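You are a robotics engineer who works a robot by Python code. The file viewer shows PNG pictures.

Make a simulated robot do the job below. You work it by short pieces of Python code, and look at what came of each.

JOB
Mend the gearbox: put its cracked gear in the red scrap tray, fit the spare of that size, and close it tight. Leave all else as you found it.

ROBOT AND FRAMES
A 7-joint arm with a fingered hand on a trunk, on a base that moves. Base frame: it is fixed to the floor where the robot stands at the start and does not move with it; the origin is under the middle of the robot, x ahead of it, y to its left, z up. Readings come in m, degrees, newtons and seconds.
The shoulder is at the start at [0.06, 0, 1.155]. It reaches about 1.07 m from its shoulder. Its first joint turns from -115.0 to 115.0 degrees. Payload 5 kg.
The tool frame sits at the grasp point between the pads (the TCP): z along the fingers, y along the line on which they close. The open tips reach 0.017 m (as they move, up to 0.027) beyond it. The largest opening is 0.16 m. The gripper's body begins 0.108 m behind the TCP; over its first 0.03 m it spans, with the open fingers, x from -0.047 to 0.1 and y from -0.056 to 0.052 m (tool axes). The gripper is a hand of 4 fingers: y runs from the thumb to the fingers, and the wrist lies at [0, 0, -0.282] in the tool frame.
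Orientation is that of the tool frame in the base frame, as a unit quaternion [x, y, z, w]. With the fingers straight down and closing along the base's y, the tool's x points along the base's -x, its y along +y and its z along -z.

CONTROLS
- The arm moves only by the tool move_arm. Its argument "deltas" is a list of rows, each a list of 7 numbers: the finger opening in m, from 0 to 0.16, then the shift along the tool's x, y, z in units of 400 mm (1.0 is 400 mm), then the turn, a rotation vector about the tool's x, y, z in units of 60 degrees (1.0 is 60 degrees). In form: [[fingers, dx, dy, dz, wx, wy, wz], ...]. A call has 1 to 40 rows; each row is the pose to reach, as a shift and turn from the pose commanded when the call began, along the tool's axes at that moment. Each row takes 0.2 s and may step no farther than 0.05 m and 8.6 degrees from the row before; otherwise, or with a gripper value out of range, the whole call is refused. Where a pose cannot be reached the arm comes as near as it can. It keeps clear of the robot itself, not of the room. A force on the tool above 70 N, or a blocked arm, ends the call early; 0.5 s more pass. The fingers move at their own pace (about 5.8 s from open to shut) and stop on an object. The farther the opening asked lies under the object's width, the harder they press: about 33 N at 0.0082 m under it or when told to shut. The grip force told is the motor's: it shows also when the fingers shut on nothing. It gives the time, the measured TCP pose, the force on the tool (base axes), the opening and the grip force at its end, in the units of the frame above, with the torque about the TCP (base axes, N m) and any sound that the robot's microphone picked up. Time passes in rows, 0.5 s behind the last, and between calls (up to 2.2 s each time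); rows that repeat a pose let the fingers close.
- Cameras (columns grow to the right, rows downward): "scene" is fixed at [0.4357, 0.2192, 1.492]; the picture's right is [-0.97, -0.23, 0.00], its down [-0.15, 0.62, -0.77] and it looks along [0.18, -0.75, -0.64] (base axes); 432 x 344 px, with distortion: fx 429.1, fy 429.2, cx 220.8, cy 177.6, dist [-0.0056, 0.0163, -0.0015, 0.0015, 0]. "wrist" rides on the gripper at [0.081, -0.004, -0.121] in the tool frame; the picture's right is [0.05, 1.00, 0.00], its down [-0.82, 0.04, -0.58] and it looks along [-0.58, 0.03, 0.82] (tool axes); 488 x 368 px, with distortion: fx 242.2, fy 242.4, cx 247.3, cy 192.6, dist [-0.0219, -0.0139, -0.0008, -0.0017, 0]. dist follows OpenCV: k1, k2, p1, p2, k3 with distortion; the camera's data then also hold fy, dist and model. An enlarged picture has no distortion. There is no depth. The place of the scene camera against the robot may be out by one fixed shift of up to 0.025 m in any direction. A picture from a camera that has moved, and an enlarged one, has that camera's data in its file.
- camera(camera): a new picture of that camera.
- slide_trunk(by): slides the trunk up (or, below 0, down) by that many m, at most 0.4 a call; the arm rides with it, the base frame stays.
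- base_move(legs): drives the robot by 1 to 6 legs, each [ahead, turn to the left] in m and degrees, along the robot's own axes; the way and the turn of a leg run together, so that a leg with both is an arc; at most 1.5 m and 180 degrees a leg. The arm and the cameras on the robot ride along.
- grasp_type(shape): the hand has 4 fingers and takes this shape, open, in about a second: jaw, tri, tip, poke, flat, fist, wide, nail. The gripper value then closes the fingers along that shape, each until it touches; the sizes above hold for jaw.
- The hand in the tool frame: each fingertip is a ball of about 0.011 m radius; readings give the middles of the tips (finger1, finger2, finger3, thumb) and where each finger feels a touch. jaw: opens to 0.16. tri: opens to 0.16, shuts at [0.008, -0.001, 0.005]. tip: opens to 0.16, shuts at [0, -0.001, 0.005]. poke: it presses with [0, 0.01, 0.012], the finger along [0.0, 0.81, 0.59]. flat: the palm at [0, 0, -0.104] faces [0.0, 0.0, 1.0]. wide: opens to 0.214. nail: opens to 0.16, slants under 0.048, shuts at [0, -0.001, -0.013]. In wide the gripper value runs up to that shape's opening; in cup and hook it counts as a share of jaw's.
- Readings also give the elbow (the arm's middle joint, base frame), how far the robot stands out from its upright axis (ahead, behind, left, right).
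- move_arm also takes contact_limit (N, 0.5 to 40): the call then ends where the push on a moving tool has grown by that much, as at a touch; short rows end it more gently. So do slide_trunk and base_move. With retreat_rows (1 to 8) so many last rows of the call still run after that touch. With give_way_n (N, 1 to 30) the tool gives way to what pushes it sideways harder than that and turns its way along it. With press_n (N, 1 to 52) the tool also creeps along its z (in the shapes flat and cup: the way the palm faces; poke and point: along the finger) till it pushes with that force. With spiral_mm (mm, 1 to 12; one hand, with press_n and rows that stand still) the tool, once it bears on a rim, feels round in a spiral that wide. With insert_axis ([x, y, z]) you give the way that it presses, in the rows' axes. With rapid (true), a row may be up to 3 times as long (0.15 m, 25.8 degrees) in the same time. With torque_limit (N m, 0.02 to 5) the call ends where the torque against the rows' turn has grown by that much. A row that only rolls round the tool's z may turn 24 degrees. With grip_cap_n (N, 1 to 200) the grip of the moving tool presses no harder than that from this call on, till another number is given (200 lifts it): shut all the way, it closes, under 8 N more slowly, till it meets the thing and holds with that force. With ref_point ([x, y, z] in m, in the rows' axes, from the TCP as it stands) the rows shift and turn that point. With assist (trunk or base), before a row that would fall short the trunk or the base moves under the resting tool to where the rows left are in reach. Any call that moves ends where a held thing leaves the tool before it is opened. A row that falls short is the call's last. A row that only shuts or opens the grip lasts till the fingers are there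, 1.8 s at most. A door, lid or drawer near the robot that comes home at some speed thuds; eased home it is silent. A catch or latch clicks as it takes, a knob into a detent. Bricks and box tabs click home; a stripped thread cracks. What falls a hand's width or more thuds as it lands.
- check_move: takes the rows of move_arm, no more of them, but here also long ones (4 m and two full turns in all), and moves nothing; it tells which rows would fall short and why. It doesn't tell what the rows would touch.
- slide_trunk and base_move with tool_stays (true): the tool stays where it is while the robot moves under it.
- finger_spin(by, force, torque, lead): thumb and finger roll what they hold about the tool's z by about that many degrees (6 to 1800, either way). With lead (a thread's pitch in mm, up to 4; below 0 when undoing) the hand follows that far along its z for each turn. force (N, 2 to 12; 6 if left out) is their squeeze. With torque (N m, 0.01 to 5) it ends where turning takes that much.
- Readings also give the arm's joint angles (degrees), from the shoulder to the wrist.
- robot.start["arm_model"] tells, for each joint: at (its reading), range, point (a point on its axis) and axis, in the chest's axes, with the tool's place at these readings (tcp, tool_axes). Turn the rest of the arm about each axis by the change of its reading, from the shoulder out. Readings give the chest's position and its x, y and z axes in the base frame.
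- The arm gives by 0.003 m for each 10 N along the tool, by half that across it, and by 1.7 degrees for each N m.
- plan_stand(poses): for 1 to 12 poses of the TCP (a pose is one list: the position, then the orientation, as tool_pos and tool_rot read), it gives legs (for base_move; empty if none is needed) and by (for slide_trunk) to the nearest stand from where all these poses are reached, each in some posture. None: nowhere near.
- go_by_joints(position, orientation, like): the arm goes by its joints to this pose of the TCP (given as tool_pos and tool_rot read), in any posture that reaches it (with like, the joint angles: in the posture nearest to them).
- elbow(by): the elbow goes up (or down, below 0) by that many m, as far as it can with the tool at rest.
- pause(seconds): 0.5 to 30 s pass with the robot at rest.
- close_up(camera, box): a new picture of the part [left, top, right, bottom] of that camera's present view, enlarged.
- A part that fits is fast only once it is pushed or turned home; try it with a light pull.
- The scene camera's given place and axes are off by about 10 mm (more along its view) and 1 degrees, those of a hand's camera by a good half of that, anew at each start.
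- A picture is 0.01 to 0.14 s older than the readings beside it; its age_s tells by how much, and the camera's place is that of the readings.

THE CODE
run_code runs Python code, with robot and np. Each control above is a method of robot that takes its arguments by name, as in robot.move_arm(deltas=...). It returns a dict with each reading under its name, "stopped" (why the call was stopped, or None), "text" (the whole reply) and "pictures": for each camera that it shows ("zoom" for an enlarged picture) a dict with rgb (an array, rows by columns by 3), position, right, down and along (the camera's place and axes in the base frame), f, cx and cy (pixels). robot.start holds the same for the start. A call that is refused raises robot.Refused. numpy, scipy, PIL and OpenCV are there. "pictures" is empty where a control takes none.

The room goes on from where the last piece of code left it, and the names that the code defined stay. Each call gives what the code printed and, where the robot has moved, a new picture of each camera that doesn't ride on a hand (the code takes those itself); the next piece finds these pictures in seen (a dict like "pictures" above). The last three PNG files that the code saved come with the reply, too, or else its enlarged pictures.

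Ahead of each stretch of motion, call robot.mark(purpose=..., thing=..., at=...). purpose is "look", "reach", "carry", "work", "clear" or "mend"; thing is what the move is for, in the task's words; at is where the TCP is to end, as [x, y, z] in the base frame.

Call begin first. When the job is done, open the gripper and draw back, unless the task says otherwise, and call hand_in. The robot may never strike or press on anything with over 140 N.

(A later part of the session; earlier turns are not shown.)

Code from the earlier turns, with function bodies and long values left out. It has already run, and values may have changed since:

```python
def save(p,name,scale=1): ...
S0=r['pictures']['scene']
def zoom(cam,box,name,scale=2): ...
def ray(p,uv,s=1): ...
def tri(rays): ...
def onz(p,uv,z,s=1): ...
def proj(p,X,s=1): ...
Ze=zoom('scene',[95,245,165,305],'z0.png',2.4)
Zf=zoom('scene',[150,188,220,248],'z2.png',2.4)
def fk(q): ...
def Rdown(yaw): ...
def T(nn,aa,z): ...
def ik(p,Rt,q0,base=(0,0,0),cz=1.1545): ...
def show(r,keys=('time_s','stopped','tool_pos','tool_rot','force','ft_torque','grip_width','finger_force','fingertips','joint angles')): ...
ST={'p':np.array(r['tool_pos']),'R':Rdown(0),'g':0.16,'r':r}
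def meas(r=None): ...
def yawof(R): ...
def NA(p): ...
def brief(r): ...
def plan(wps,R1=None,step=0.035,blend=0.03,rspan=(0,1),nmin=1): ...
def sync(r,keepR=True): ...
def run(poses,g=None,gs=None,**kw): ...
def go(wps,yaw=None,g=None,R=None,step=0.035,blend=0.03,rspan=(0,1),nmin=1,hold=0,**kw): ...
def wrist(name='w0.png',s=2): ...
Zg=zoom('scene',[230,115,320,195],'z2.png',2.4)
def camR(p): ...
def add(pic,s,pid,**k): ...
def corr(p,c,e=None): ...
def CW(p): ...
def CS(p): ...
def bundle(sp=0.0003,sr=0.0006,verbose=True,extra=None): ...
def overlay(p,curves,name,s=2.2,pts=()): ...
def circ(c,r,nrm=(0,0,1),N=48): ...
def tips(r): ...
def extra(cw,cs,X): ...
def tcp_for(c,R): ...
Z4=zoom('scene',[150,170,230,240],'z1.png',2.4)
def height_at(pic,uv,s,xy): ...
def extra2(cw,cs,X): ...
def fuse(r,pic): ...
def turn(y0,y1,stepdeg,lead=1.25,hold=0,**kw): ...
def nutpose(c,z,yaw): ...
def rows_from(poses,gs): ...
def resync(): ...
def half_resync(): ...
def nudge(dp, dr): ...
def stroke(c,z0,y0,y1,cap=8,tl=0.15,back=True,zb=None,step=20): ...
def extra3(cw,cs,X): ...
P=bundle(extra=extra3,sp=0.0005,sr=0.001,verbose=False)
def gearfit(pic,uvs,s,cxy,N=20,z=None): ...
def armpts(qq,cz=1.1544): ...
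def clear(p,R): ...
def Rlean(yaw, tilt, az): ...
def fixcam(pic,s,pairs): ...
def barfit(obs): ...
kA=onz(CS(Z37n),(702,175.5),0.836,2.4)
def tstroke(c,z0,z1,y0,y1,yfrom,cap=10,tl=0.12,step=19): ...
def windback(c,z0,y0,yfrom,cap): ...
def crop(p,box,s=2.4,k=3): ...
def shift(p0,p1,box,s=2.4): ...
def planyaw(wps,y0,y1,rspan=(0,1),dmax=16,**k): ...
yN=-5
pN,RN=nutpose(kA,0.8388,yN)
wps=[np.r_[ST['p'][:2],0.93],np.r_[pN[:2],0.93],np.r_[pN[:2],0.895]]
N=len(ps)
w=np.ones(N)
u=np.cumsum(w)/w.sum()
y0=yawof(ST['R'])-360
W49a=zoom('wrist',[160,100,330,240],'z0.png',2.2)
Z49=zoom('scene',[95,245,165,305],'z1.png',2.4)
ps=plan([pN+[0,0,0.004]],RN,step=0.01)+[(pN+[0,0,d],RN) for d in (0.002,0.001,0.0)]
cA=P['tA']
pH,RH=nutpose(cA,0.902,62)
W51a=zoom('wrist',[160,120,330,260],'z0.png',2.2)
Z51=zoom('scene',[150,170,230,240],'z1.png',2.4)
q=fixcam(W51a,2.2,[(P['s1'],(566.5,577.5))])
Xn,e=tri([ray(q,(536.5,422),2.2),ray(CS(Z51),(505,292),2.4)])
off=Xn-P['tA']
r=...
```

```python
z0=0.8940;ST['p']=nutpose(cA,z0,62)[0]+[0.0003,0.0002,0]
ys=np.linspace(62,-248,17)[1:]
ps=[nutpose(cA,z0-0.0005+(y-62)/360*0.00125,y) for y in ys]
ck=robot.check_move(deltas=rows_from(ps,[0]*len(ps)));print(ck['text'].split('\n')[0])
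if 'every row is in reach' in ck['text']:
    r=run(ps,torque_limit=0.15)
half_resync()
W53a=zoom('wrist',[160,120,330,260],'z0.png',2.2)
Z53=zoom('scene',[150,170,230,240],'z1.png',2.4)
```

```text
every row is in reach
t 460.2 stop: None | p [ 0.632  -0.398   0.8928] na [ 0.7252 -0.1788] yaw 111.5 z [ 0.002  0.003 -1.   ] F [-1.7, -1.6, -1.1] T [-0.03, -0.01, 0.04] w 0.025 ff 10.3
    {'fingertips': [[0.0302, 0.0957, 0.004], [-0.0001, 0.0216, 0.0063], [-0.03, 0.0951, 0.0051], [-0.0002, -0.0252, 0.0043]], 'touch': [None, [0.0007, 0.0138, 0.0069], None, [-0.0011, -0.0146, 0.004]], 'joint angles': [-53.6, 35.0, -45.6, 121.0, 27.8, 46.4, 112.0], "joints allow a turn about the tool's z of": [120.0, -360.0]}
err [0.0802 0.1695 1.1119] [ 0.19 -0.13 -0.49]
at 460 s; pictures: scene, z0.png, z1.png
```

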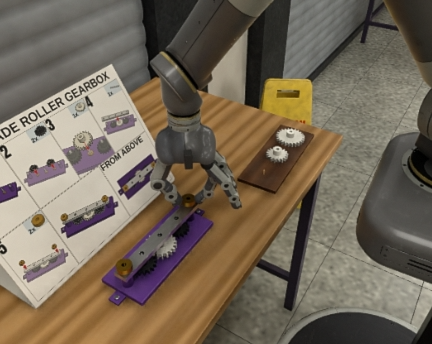

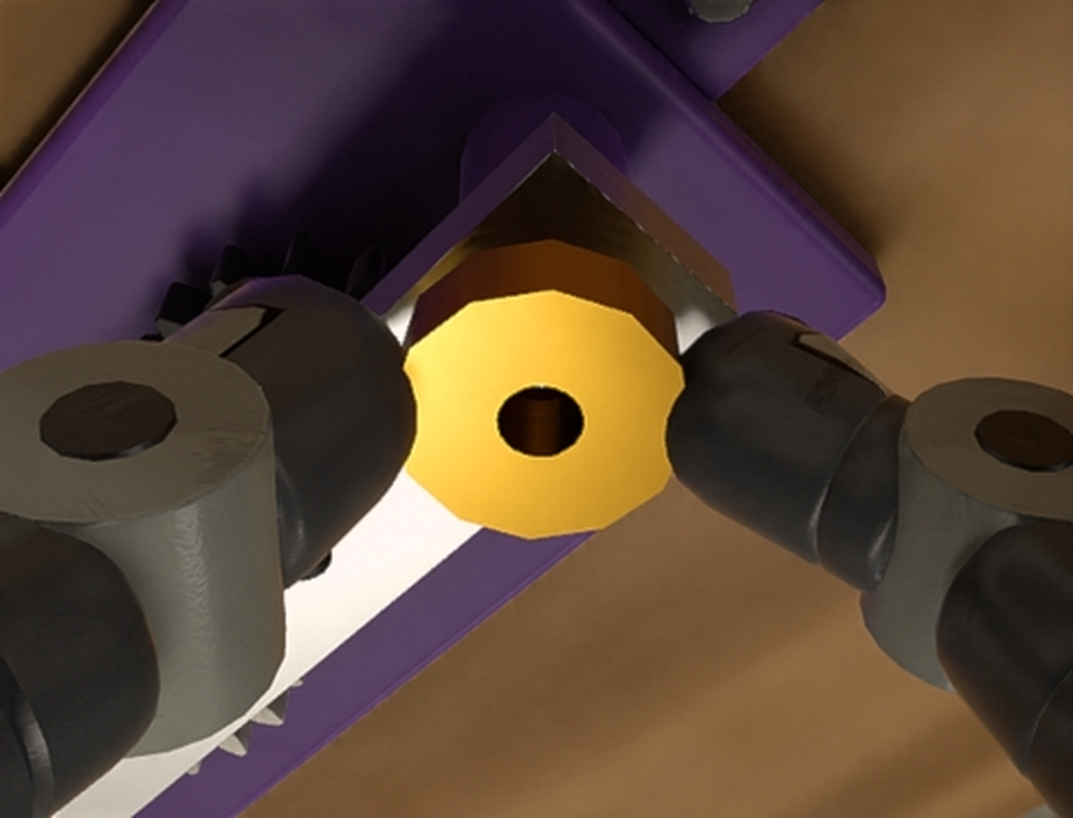

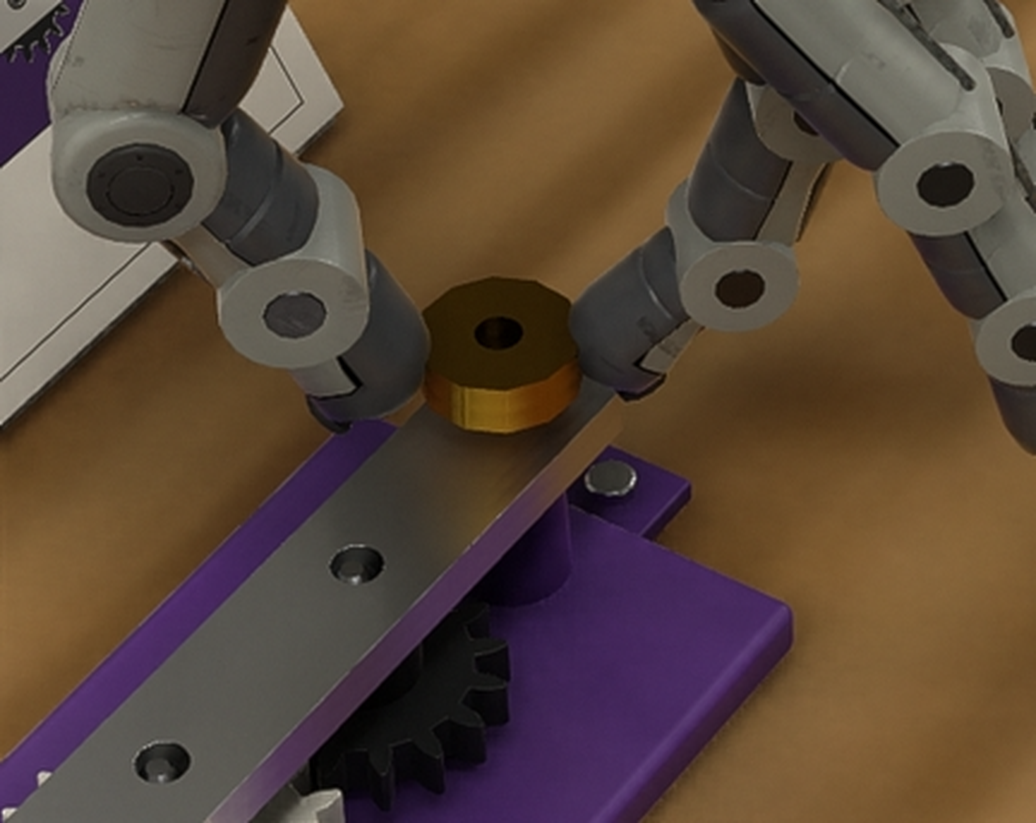

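```python
nudge([0.3,0.3,0.5],[0.1,-0.1,0])
for z0,z1 in ((0.8930,0.8920),(0.8925,0.8916),(0.8920,0.8914)):
    r=tstroke(cA,z0,z1,62,-248,-248)
    if r['stopped']: break
half_resync()
W54a=zoom('wrist',[160,120,330,260],'z0.png',2.2)
Z54=zoom('scene',[150,170,230,240],'z1.png',2.4)
print(shift(Z4,Z54,[465,325,535,372]))
```

```text
t 465.4 stop: None | p [ 0.6335 -0.3969  0.8929] na [ 0.7262 -0.1773] yaw 62.0 z [ 0.002  0.001 -1.   ] F [0.5, -1.2, 0.5] T [0.01, 0.02, 0.07] w 0.0235 ff 9.8
    {'mean force': [-0.07, -0.3, 0.06], 'fingertips': [[0.0296, 0.1096, -0.004], [-0.0001, 0.0216, 0.0063], [-0.0292, 0.1091, -0.003], [-0.0002, -0.0252, 0.0043]], 'touch': [None, [0.0001, 0.0139, 0.0055], None, [0.0012, -0.0144, 0.004]], 'joint angles': [11.2, 29.8, 30.0, 121.0, -35.9, 40.8, -141.3], "joints allow a turn about the tool's z of": [360.0, -50.0]}
t 469.4 stop: None | p [ 0.6321 -0.3984  0.892 ] na [ 0.7254 -0.1791] yaw 111.8 z [ 0.002 -0.004 -1.   ] F [-0.8, 0.8, 0.3] T [-0.01, 0.08, 0.01] w 0.0223 ff 10.0
    {'fingertips': [[0.0301, 0.0944, 0.0038], [0.001, 0.0222, 0.007], [-0.0298, 0.0947, 0.0043], [-0.0002, -0.0252, 0.0043]], 'touch': [None, [-0.0012, 0.0142, 0.0073], None, [0.001, -0.0152, 0.0033]], 'joint angles': [-53.7, 35.2, -45.4, 121.0, 27.4, 46.2, 112.4], "joints allow a turn about the tool's z of": [120.0, -360.0]}
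t 475.3 stop: None | p [ 0.632  -0.398   0.8916] na [ 0.7252 -0.1788] yaw 62.0 z [ 0.004 -0.002 -1.   ] F [0.0, -0.4, -0.6] T [0.01, 0.02, -0.01] w 0.024 ff 10.0
    {'mean force': [-0.13, -0.39, 0.21], 'fingertips': [[0.0302, 0.1117, -0.0044], [-0.0006, 0.022, 0.0055], [-0.03, 0.1118, -0.004], [0.0007, -0.0261, 0.0038]], 'touch': [None, [0.0003, 0.0136, 0.0054], None, [0.0, -0.0161, 0.0042]], 'joint angles': [11.1, 29.9, 30.2, 121.1, -36.7, 40.8, -140.6], "joints allow a turn about the tool's z of": [360.0, -50.0]}
t 479.1 stop: None | p [ 0.6331 -0.3984  0.8904] na [ 0.7263 -0.1788] yaw 111.9 z [ 0.001  0.002 -1.   ] F [-1.1, 1.0, 0.0] T [0.0, -0.01, 0.01] w 0.0224 ff 10.2
    {'fingertips': [[0.0301, 0.096, 0.0032], [0.0004, 0.0224, 0.0072], [-0.03, 0.0933, 0.0045], [0.0001, -0.0257, 0.0037]], 'touch': [None, [0.0004, 0.0142, 0.0074], None, [-0.002, -0.0146, 0.0045]], 'joint angles': [-53.3, 35.3, -45.1, 121.0, 28.0, 46.1, 111.6], "joints allow a turn about the tool's z of": [120.0, -360.0]}
t 485.3 stop: None | p [ 0.6341 -0.397   0.8916] na [ 0.7268 -0.1772] yaw 62.3 z [ 0.003 -0.001 -1.   ] F [2.2, -0.6, 0.9] T [-0.02, -0.02, 0.03] w 0.0267 ff 9.5
    {'mean force': [0.42, -0.26, 0.21], 'fingertips': [[0.0302, 0.1069, -0.0005], [0.0007, 0.0217, 0.0058], [-0.03, 0.1121, -0.004], [0.0001, -0.0257, 0.0037]], 'touch': [None, [0.0001, 0.0128, 0.0064], None, [0.0011, -0.015, 0.0048]], 'joint angles': [10.8, 30.0, 29.8, 120.9, -36.2, 40.8, -141.2], "joints allow a turn about the tool's z of": [360.0, -50.0]}
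t 489.1 stop: None | p [ 0.6341 -0.397   0.8892] na [ 0.7268 -0.1772] yaw 111.8 z [ 0.001  0.002 -1.   ] F [-1.6, 1.2, 0.2] T [-0.02, 0.02, 0.0] w 0.0254 ff 10.0
    {'fingertips': [[0.0298, 0.1006, 0.0032], [-0.0007, 0.0226, 0.0057], [-0.0298, 0.0953, 0.0044], [0.0, -0.0236, 0.0029]], 'touch': [None, [-0.0014, 0.015, 0.0059], None, [0.0004, -0.0141, 0.004]], 'joint angles': [-53.1, 35.4, -45.1, 120.8, 27.9, 46.3, 111.7], "joints allow a turn about the tool's z of": [120.0, -360.0]}
err [ 1.4979  1.2956 -1.8575] [ 0.09 -0.06 -0.24]
(array([-0.2881, -2.9243]), 0.9582934011561112)
at 489 s; pictures: scene, z0.png, z1.png
```

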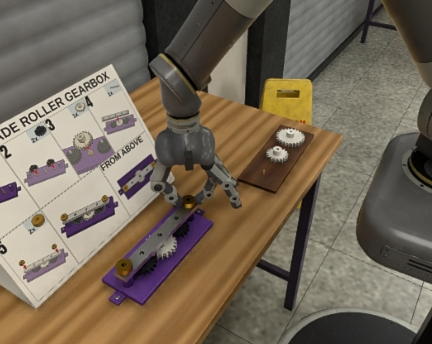

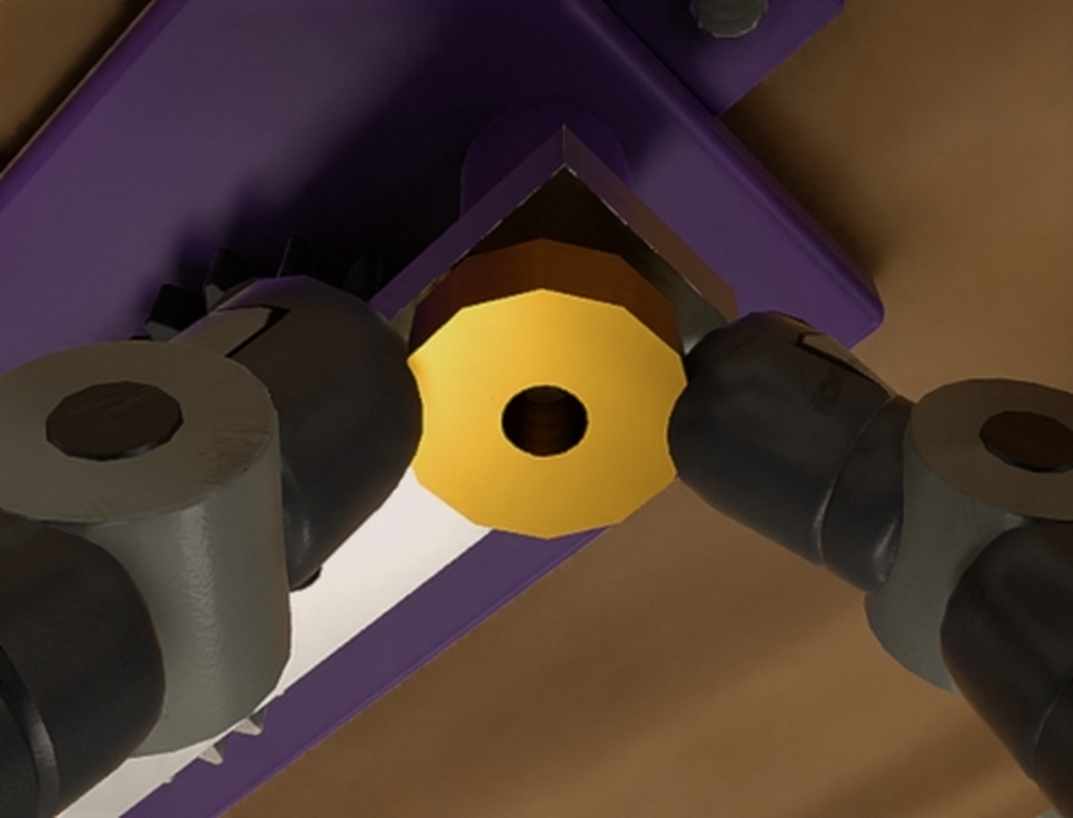

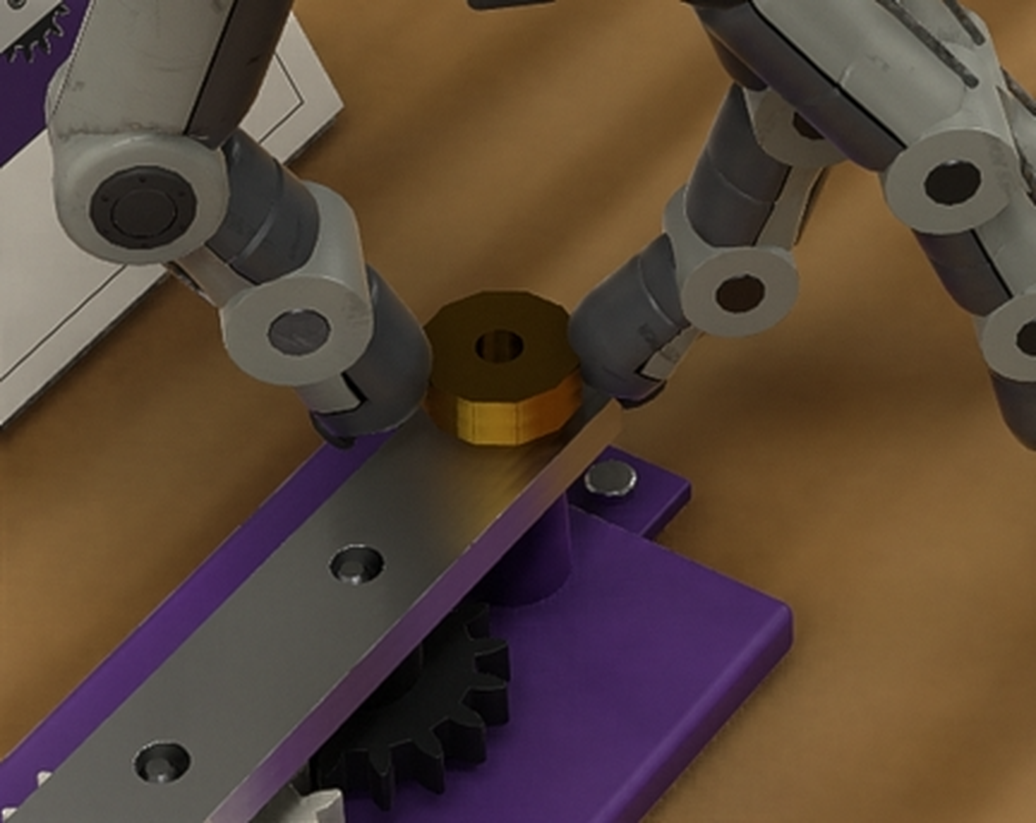

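```python
nudge([0.6,0.3,-1.0],[0,-0.1,0])
r=windback(cA,0.8912,62,-248,16)
if not r['stopped'] and 0.021<r['grip_width']<0.031:
    ys=list(np.linspace(62,-110,10)[1:])+[-122,-131]+list(np.arange(-137,-249,-4))
    r=run([nutpose(cA,0.8912-0.0004*(62-y)/310,y) for y in ys],torque_limit=0.24)
R55=r;half_resync()
W55a=zoom('wrist',[160,120,330,260],'z0.png',2.2)
Z55=zoom('scene',[150,170,230,240],'z1.png',2.4)
print(shift(Z4,Z55,[465,325,535,372]))
```

```text
t 494.1 stop: None | p [ 0.6317 -0.399   0.8918] na [ 0.7252 -0.1798] yaw 62.0 z [-0.002 -0.004 -1.   ] F [1.3, 0.0, 0.3] T [-0.04, 0.0, 0.05] w 0.026 ff 15.9
    {'mean force': [0.43, -0.25, 0.1], 'fingertips': [[0.0303, 0.1137, -0.0058], [-0.0003, 0.0224, 0.0065], [-0.0305, 0.113, -0.0071], [0.0, -0.0245, 0.0034]], 'touch': [None, [-0.0001, 0.0153, 0.0062], None, [-0.0008, -0.0152, 0.0036]], 'joint angles': [11.0, 30.0, 30.2, 120.8, -36.9, 41.3, -140.6], "joints allow a turn about the tool's z of": [360.0, -50.0]}
t 502.9 stop: stopped in row 36: the torque grew by the amount asked; the commanded pose is now the measured one | p [ 0.6317 -0.3982  0.8927] na [ 0.7249 -0.1791] yaw 132.9 z [ 0. -0. -1.] F [-0.1, -0.1, 0.8] T [0.02, 0.0, 0.2] w 0.0257 ff 15.9
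    {'fingertips': [[0.0303, 0.0932, 0.0046], [0.0002, 0.0209, 0.0062], [-0.0301, 0.0944, 0.0039], [0.0002, -0.025, 0.0031]], 'touch': [None, [-0.0009, 0.0149, 0.0061], None, [0.0012, -0.0152, 0.0066]], 'joint angles': [-48.4, 32.5, -39.1, 120.9, 22.3, 44.0, 96.4], "joints allow a turn about the tool's z of": [140.0, -340.0], 'stopped in row 36': 'the torque grew by the amount asked; the commanded pose is now the measured one'}
err [ 1.3172  0.5678 -1.3   ] [0. 0. 0.]
(array([0.3869, 0.7065]), 0.8954462098030832)
at 503 s; pictures: scene, z0.png, z1.png
```

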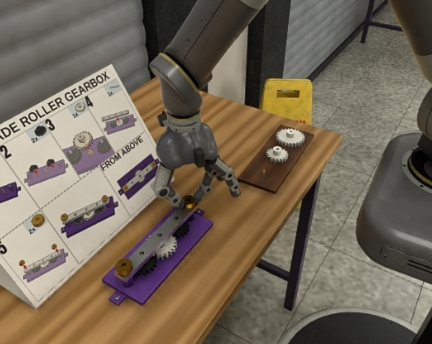

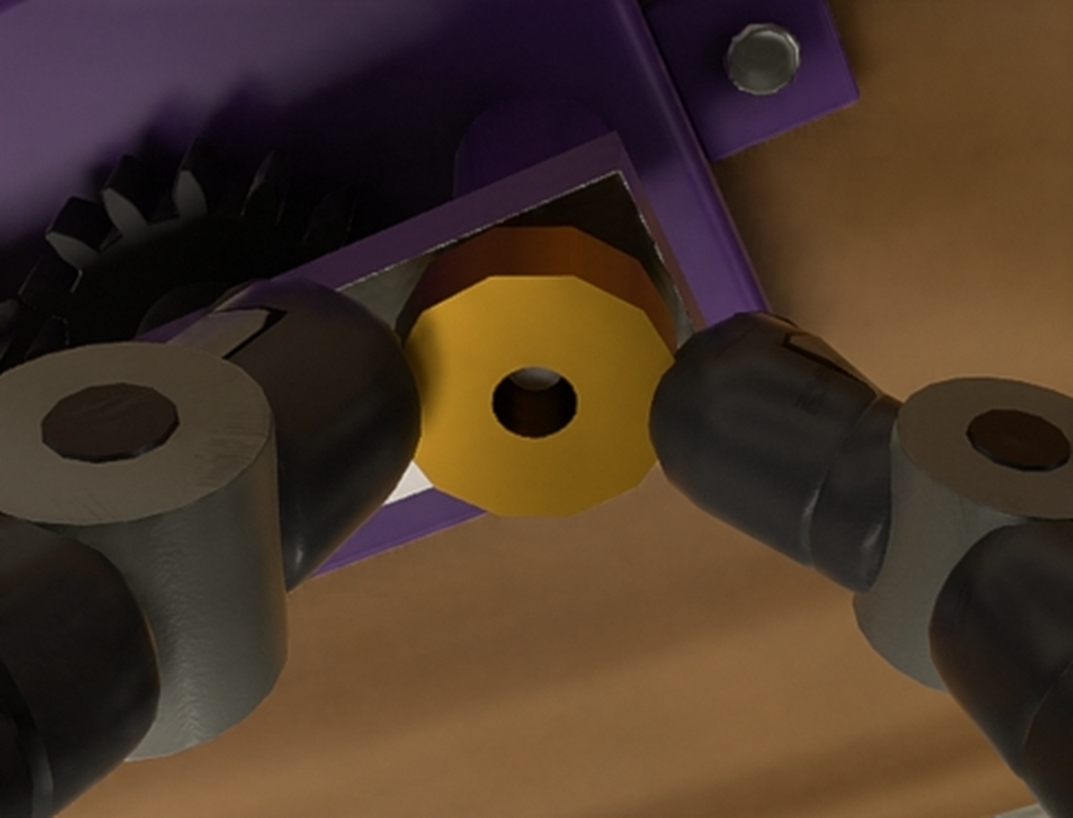

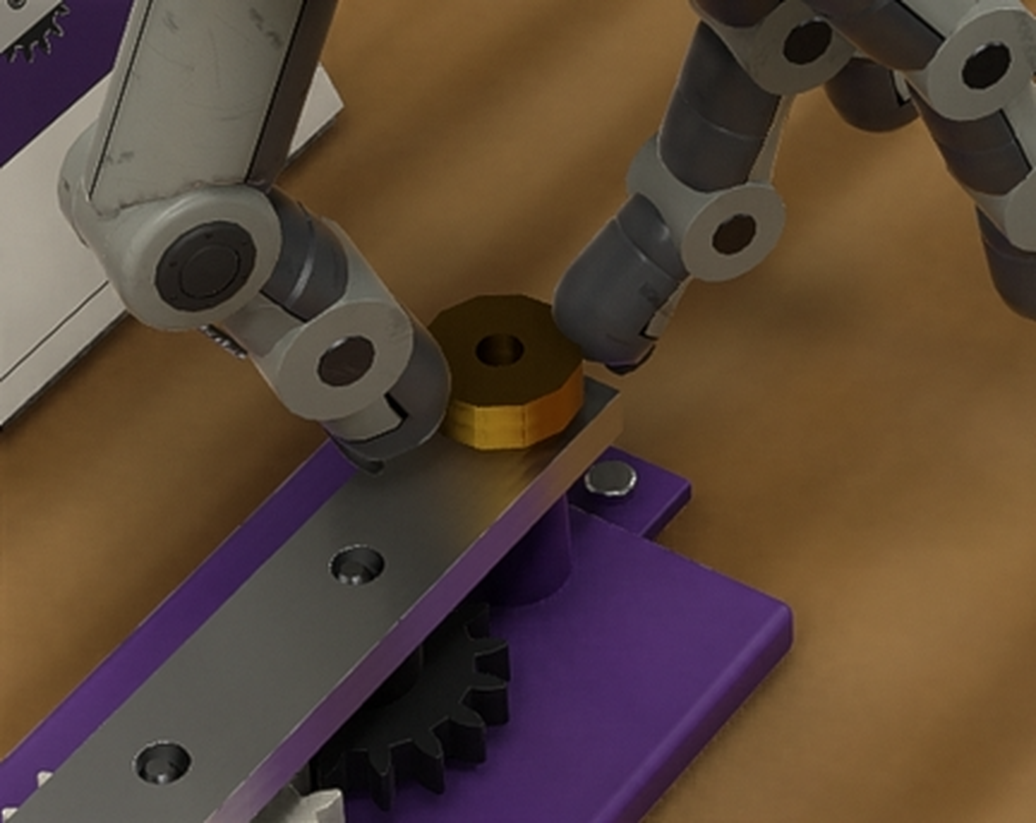

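```python
r=turn(0,-7.5,1.5,lead=20,grip_cap_n=22,torque_limit=0.16);R56=r
W56a=zoom('wrist',[160,120,330,260],'z0.png',2.2)
Z56=zoom('scene',[150,170,230,240],'z1.png',2.4)
print(shift(Z4,Z56,[465,325,535,372]))
```

```text
t 504.4 stop: None | p [ 0.632  -0.3982  0.8928] na [ 0.7252 -0.179 ] yaw 125.8 z [ 0.002  0.004 -1.   ] F [-0.6, 0.0, 3.0] T [0.02, -0.04, 0.31] w 0.0257 ff 21.5
    {'fingertips': [[0.0298, 0.0951, 0.0033], [0.0002, 0.0209, 0.0062], [-0.0301, 0.0944, 0.0039], [-0.0002, -0.0234, 0.0025]], 'touch': [None, [-0.0013, 0.014, 0.0064], None, [0.001, -0.0144, 0.0077]], 'joint angles': [-49.8, 33.1, -40.9, 121.0, 24.0, 44.5, 101.8], "joints allow a turn about the tool's z of": [130.0, -340.0]}
(array([0.4957, 0.7526]), 0.886528664308337)
at 504 s; pictures: scene, z0.png, z1.png
```

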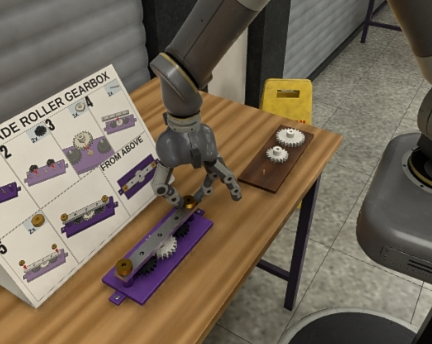

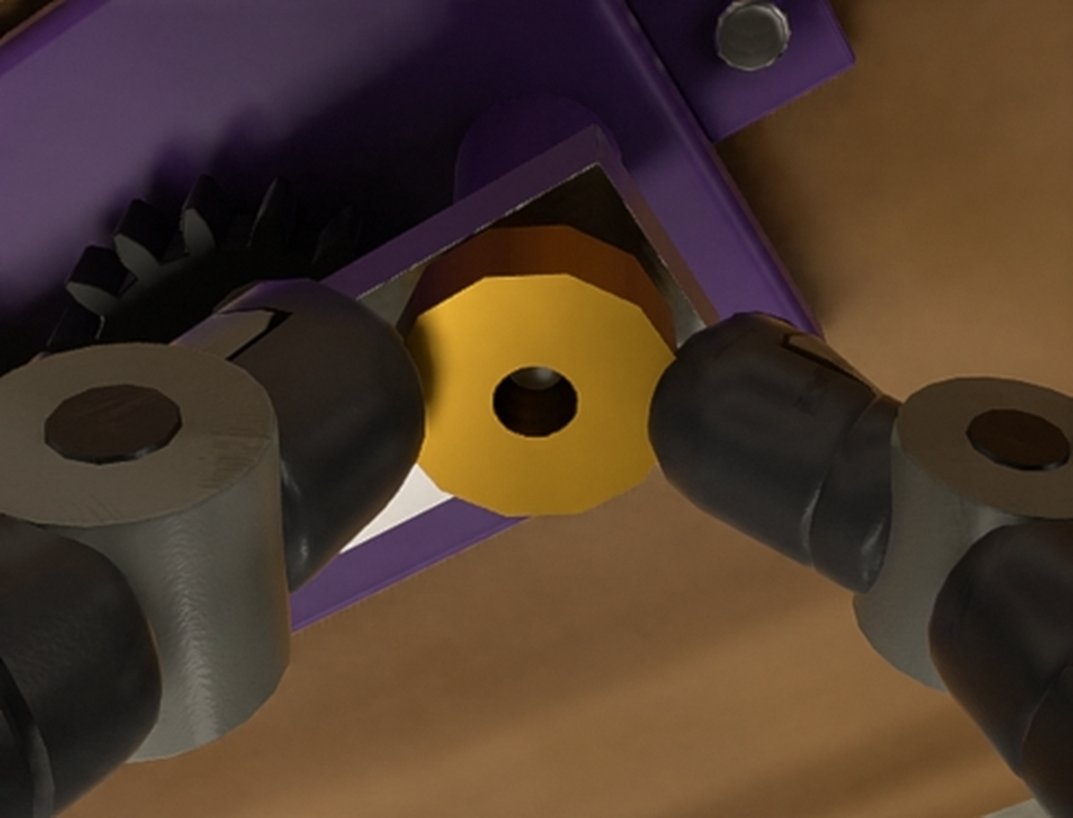

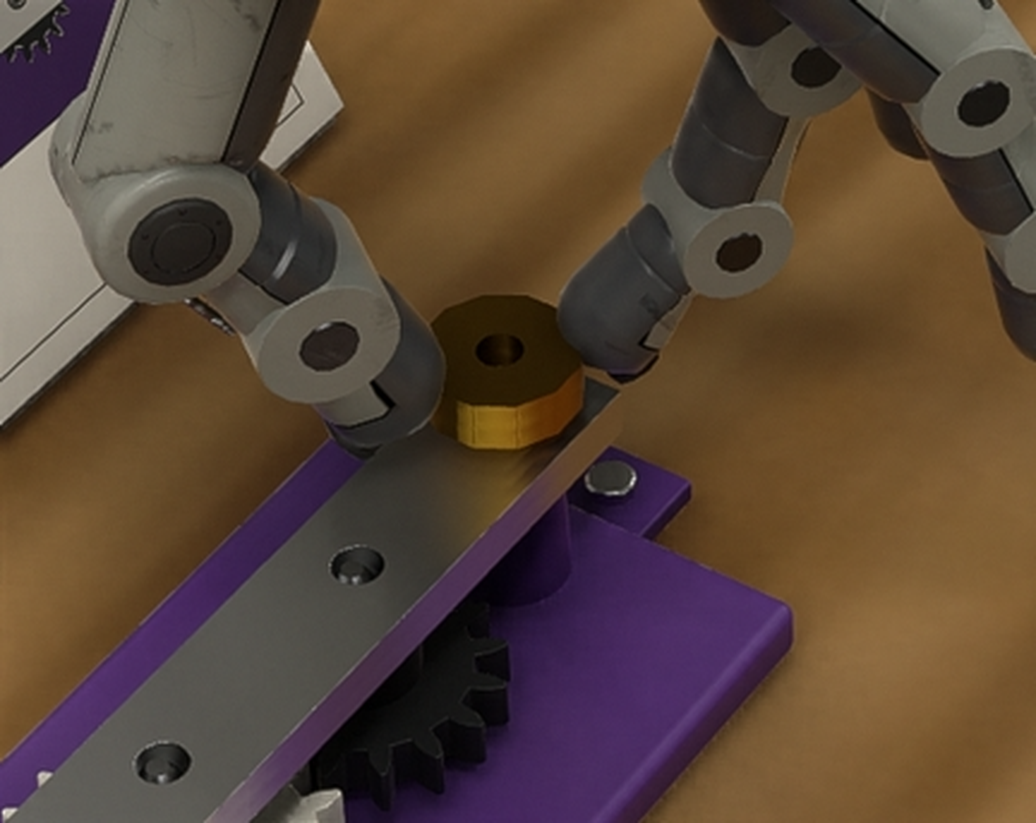

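```python
pE=T(.68,-.21,1.05)
robot.mark(purpose='clear',thing='gearbox',at=pE.tolist())
ps=[(ST['p'],ST['R'])]*2+plan([ST['p']+[0,0,0.06],pE],step=0.018)
r=run(ps,gs=[0.042]*4+[0.16]*(len(ps)-4))
Zf1=zoom('scene',[150,188,220,248],'z2.png',2.4);Ze1=zoom('scene',[95,245,165,305],'z2.png',2.4)
print(shift(Zf,Zf1,[525,132,605,188]),shift(Ze,Ze1,[390,232,478,280]))
Zb1=zoom('scene',[95,190,225,310],'z0.png',2.4)
Zg1=zoom('scene',[230,115,320,195],'z1.png',2.4)
S9=robot.camera(camera='scene')['pictures']['scene']
print('board shift px',shift(S0,S9,[5,130,110,270],1),'other spares',shift(Zg,Zg1,[420,120,830,480]))
W9=wrist()
```

```text
t 508.6 stop: None | p [ 0.58   -0.4132  1.0493] na [ 0.6806 -0.2096] yaw 125.2 z [ 0.001  0.002 -1.   ] F [0.5, 0.4, 0.3] T [0.02, 0.02, -0.01] w 0.1591 ff 0.0
    {'fingertips': [[0.0301, 0.1229, -0.0136], [-0.0001, 0.0909, 0.0062], [-0.0306, 0.1247, -0.0147], [0.0001, -0.093, 0.0039]], 'joint angles': [-68.3, 6.7, -58.4, 123.7, -9.5, 62.0, 118.3], "joints allow a turn about the tool's z of": [170.0, -290.0]}
(array([1.1231, 0.3399]), 0.9065405553967085) (array([0.6102, 0.4447]), 0.9849741831367119)
board shift px (array([ 0.0037, -0.0017]), 0.9991943241719545) other spares (array([0.0051, 0.0677]), 0.9985009787135826)
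at 509 s; pictures: scene, z0.png, z1.png, w0.png
```

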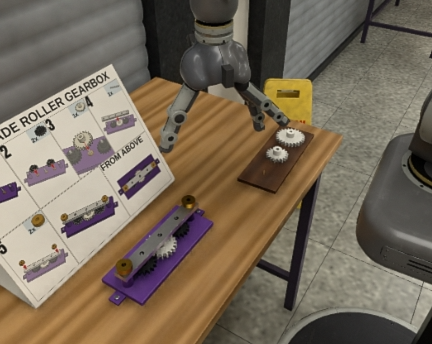

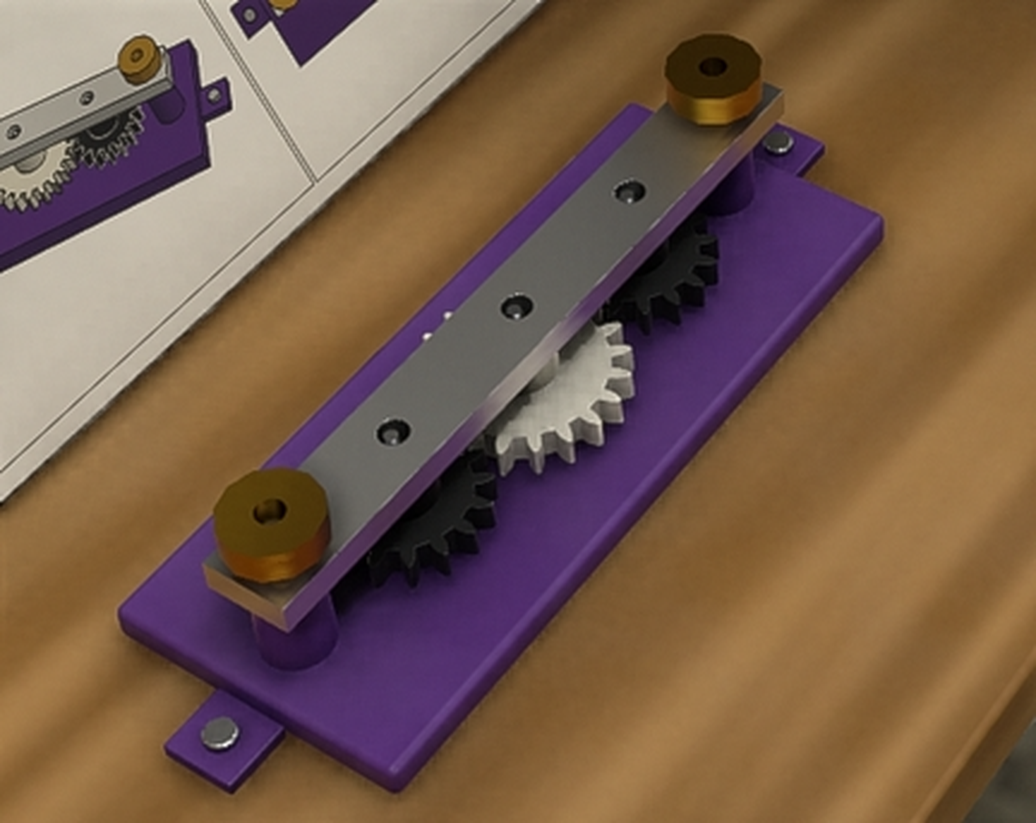

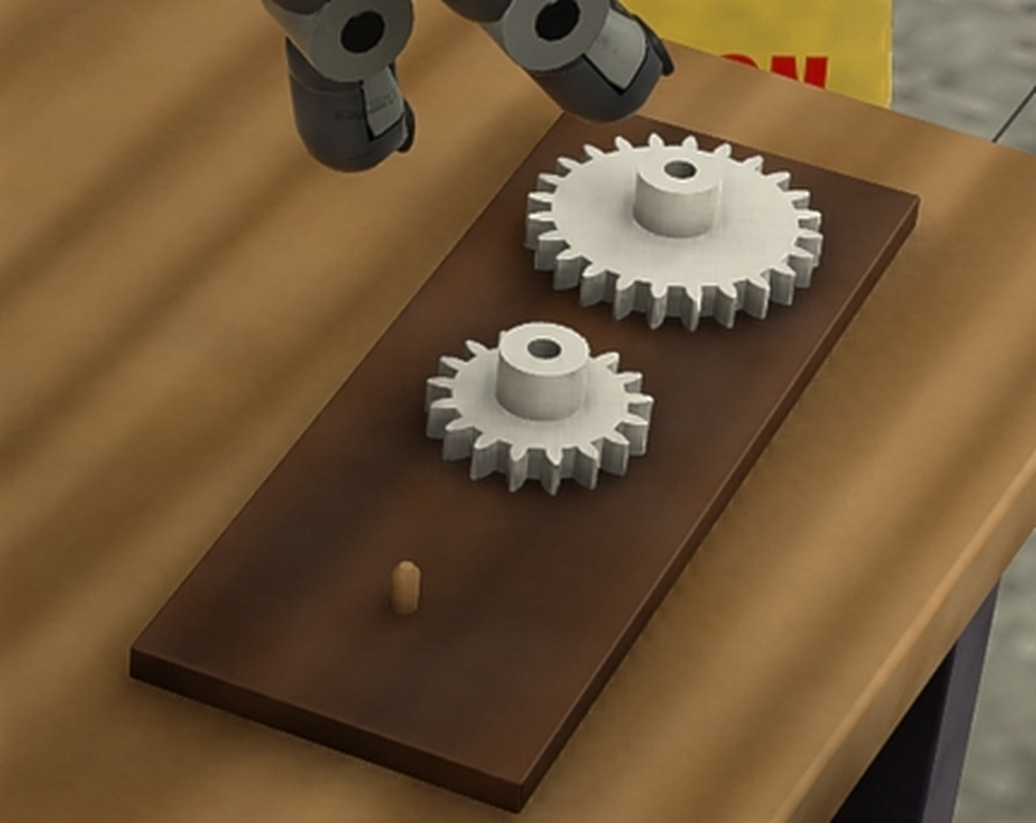

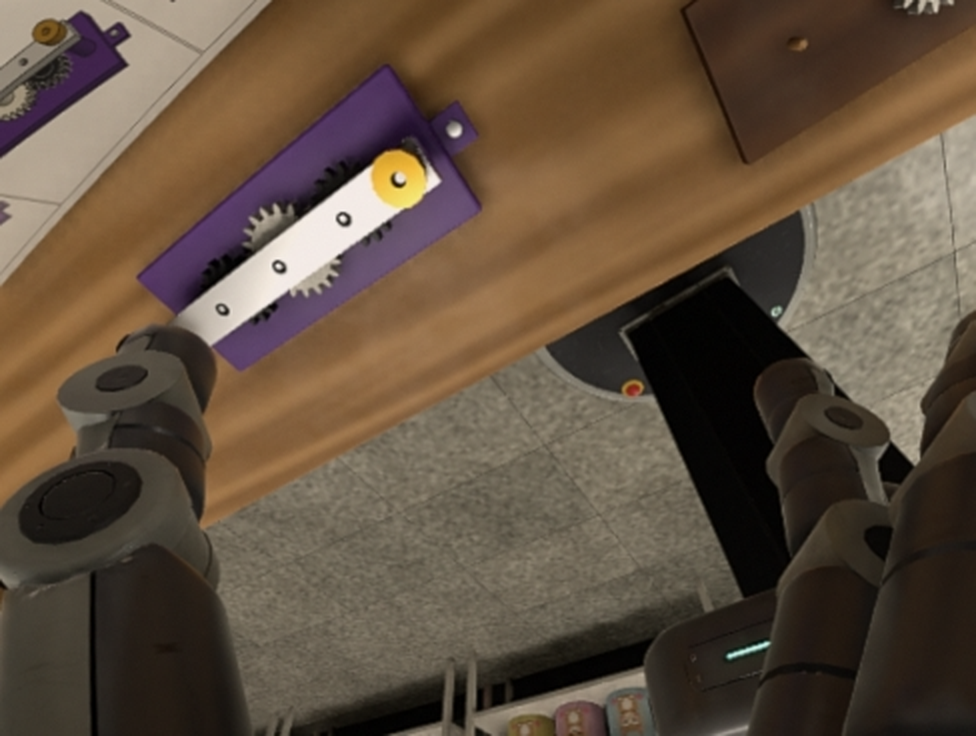

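Request:
hand_in()

```text
Handed in.
```

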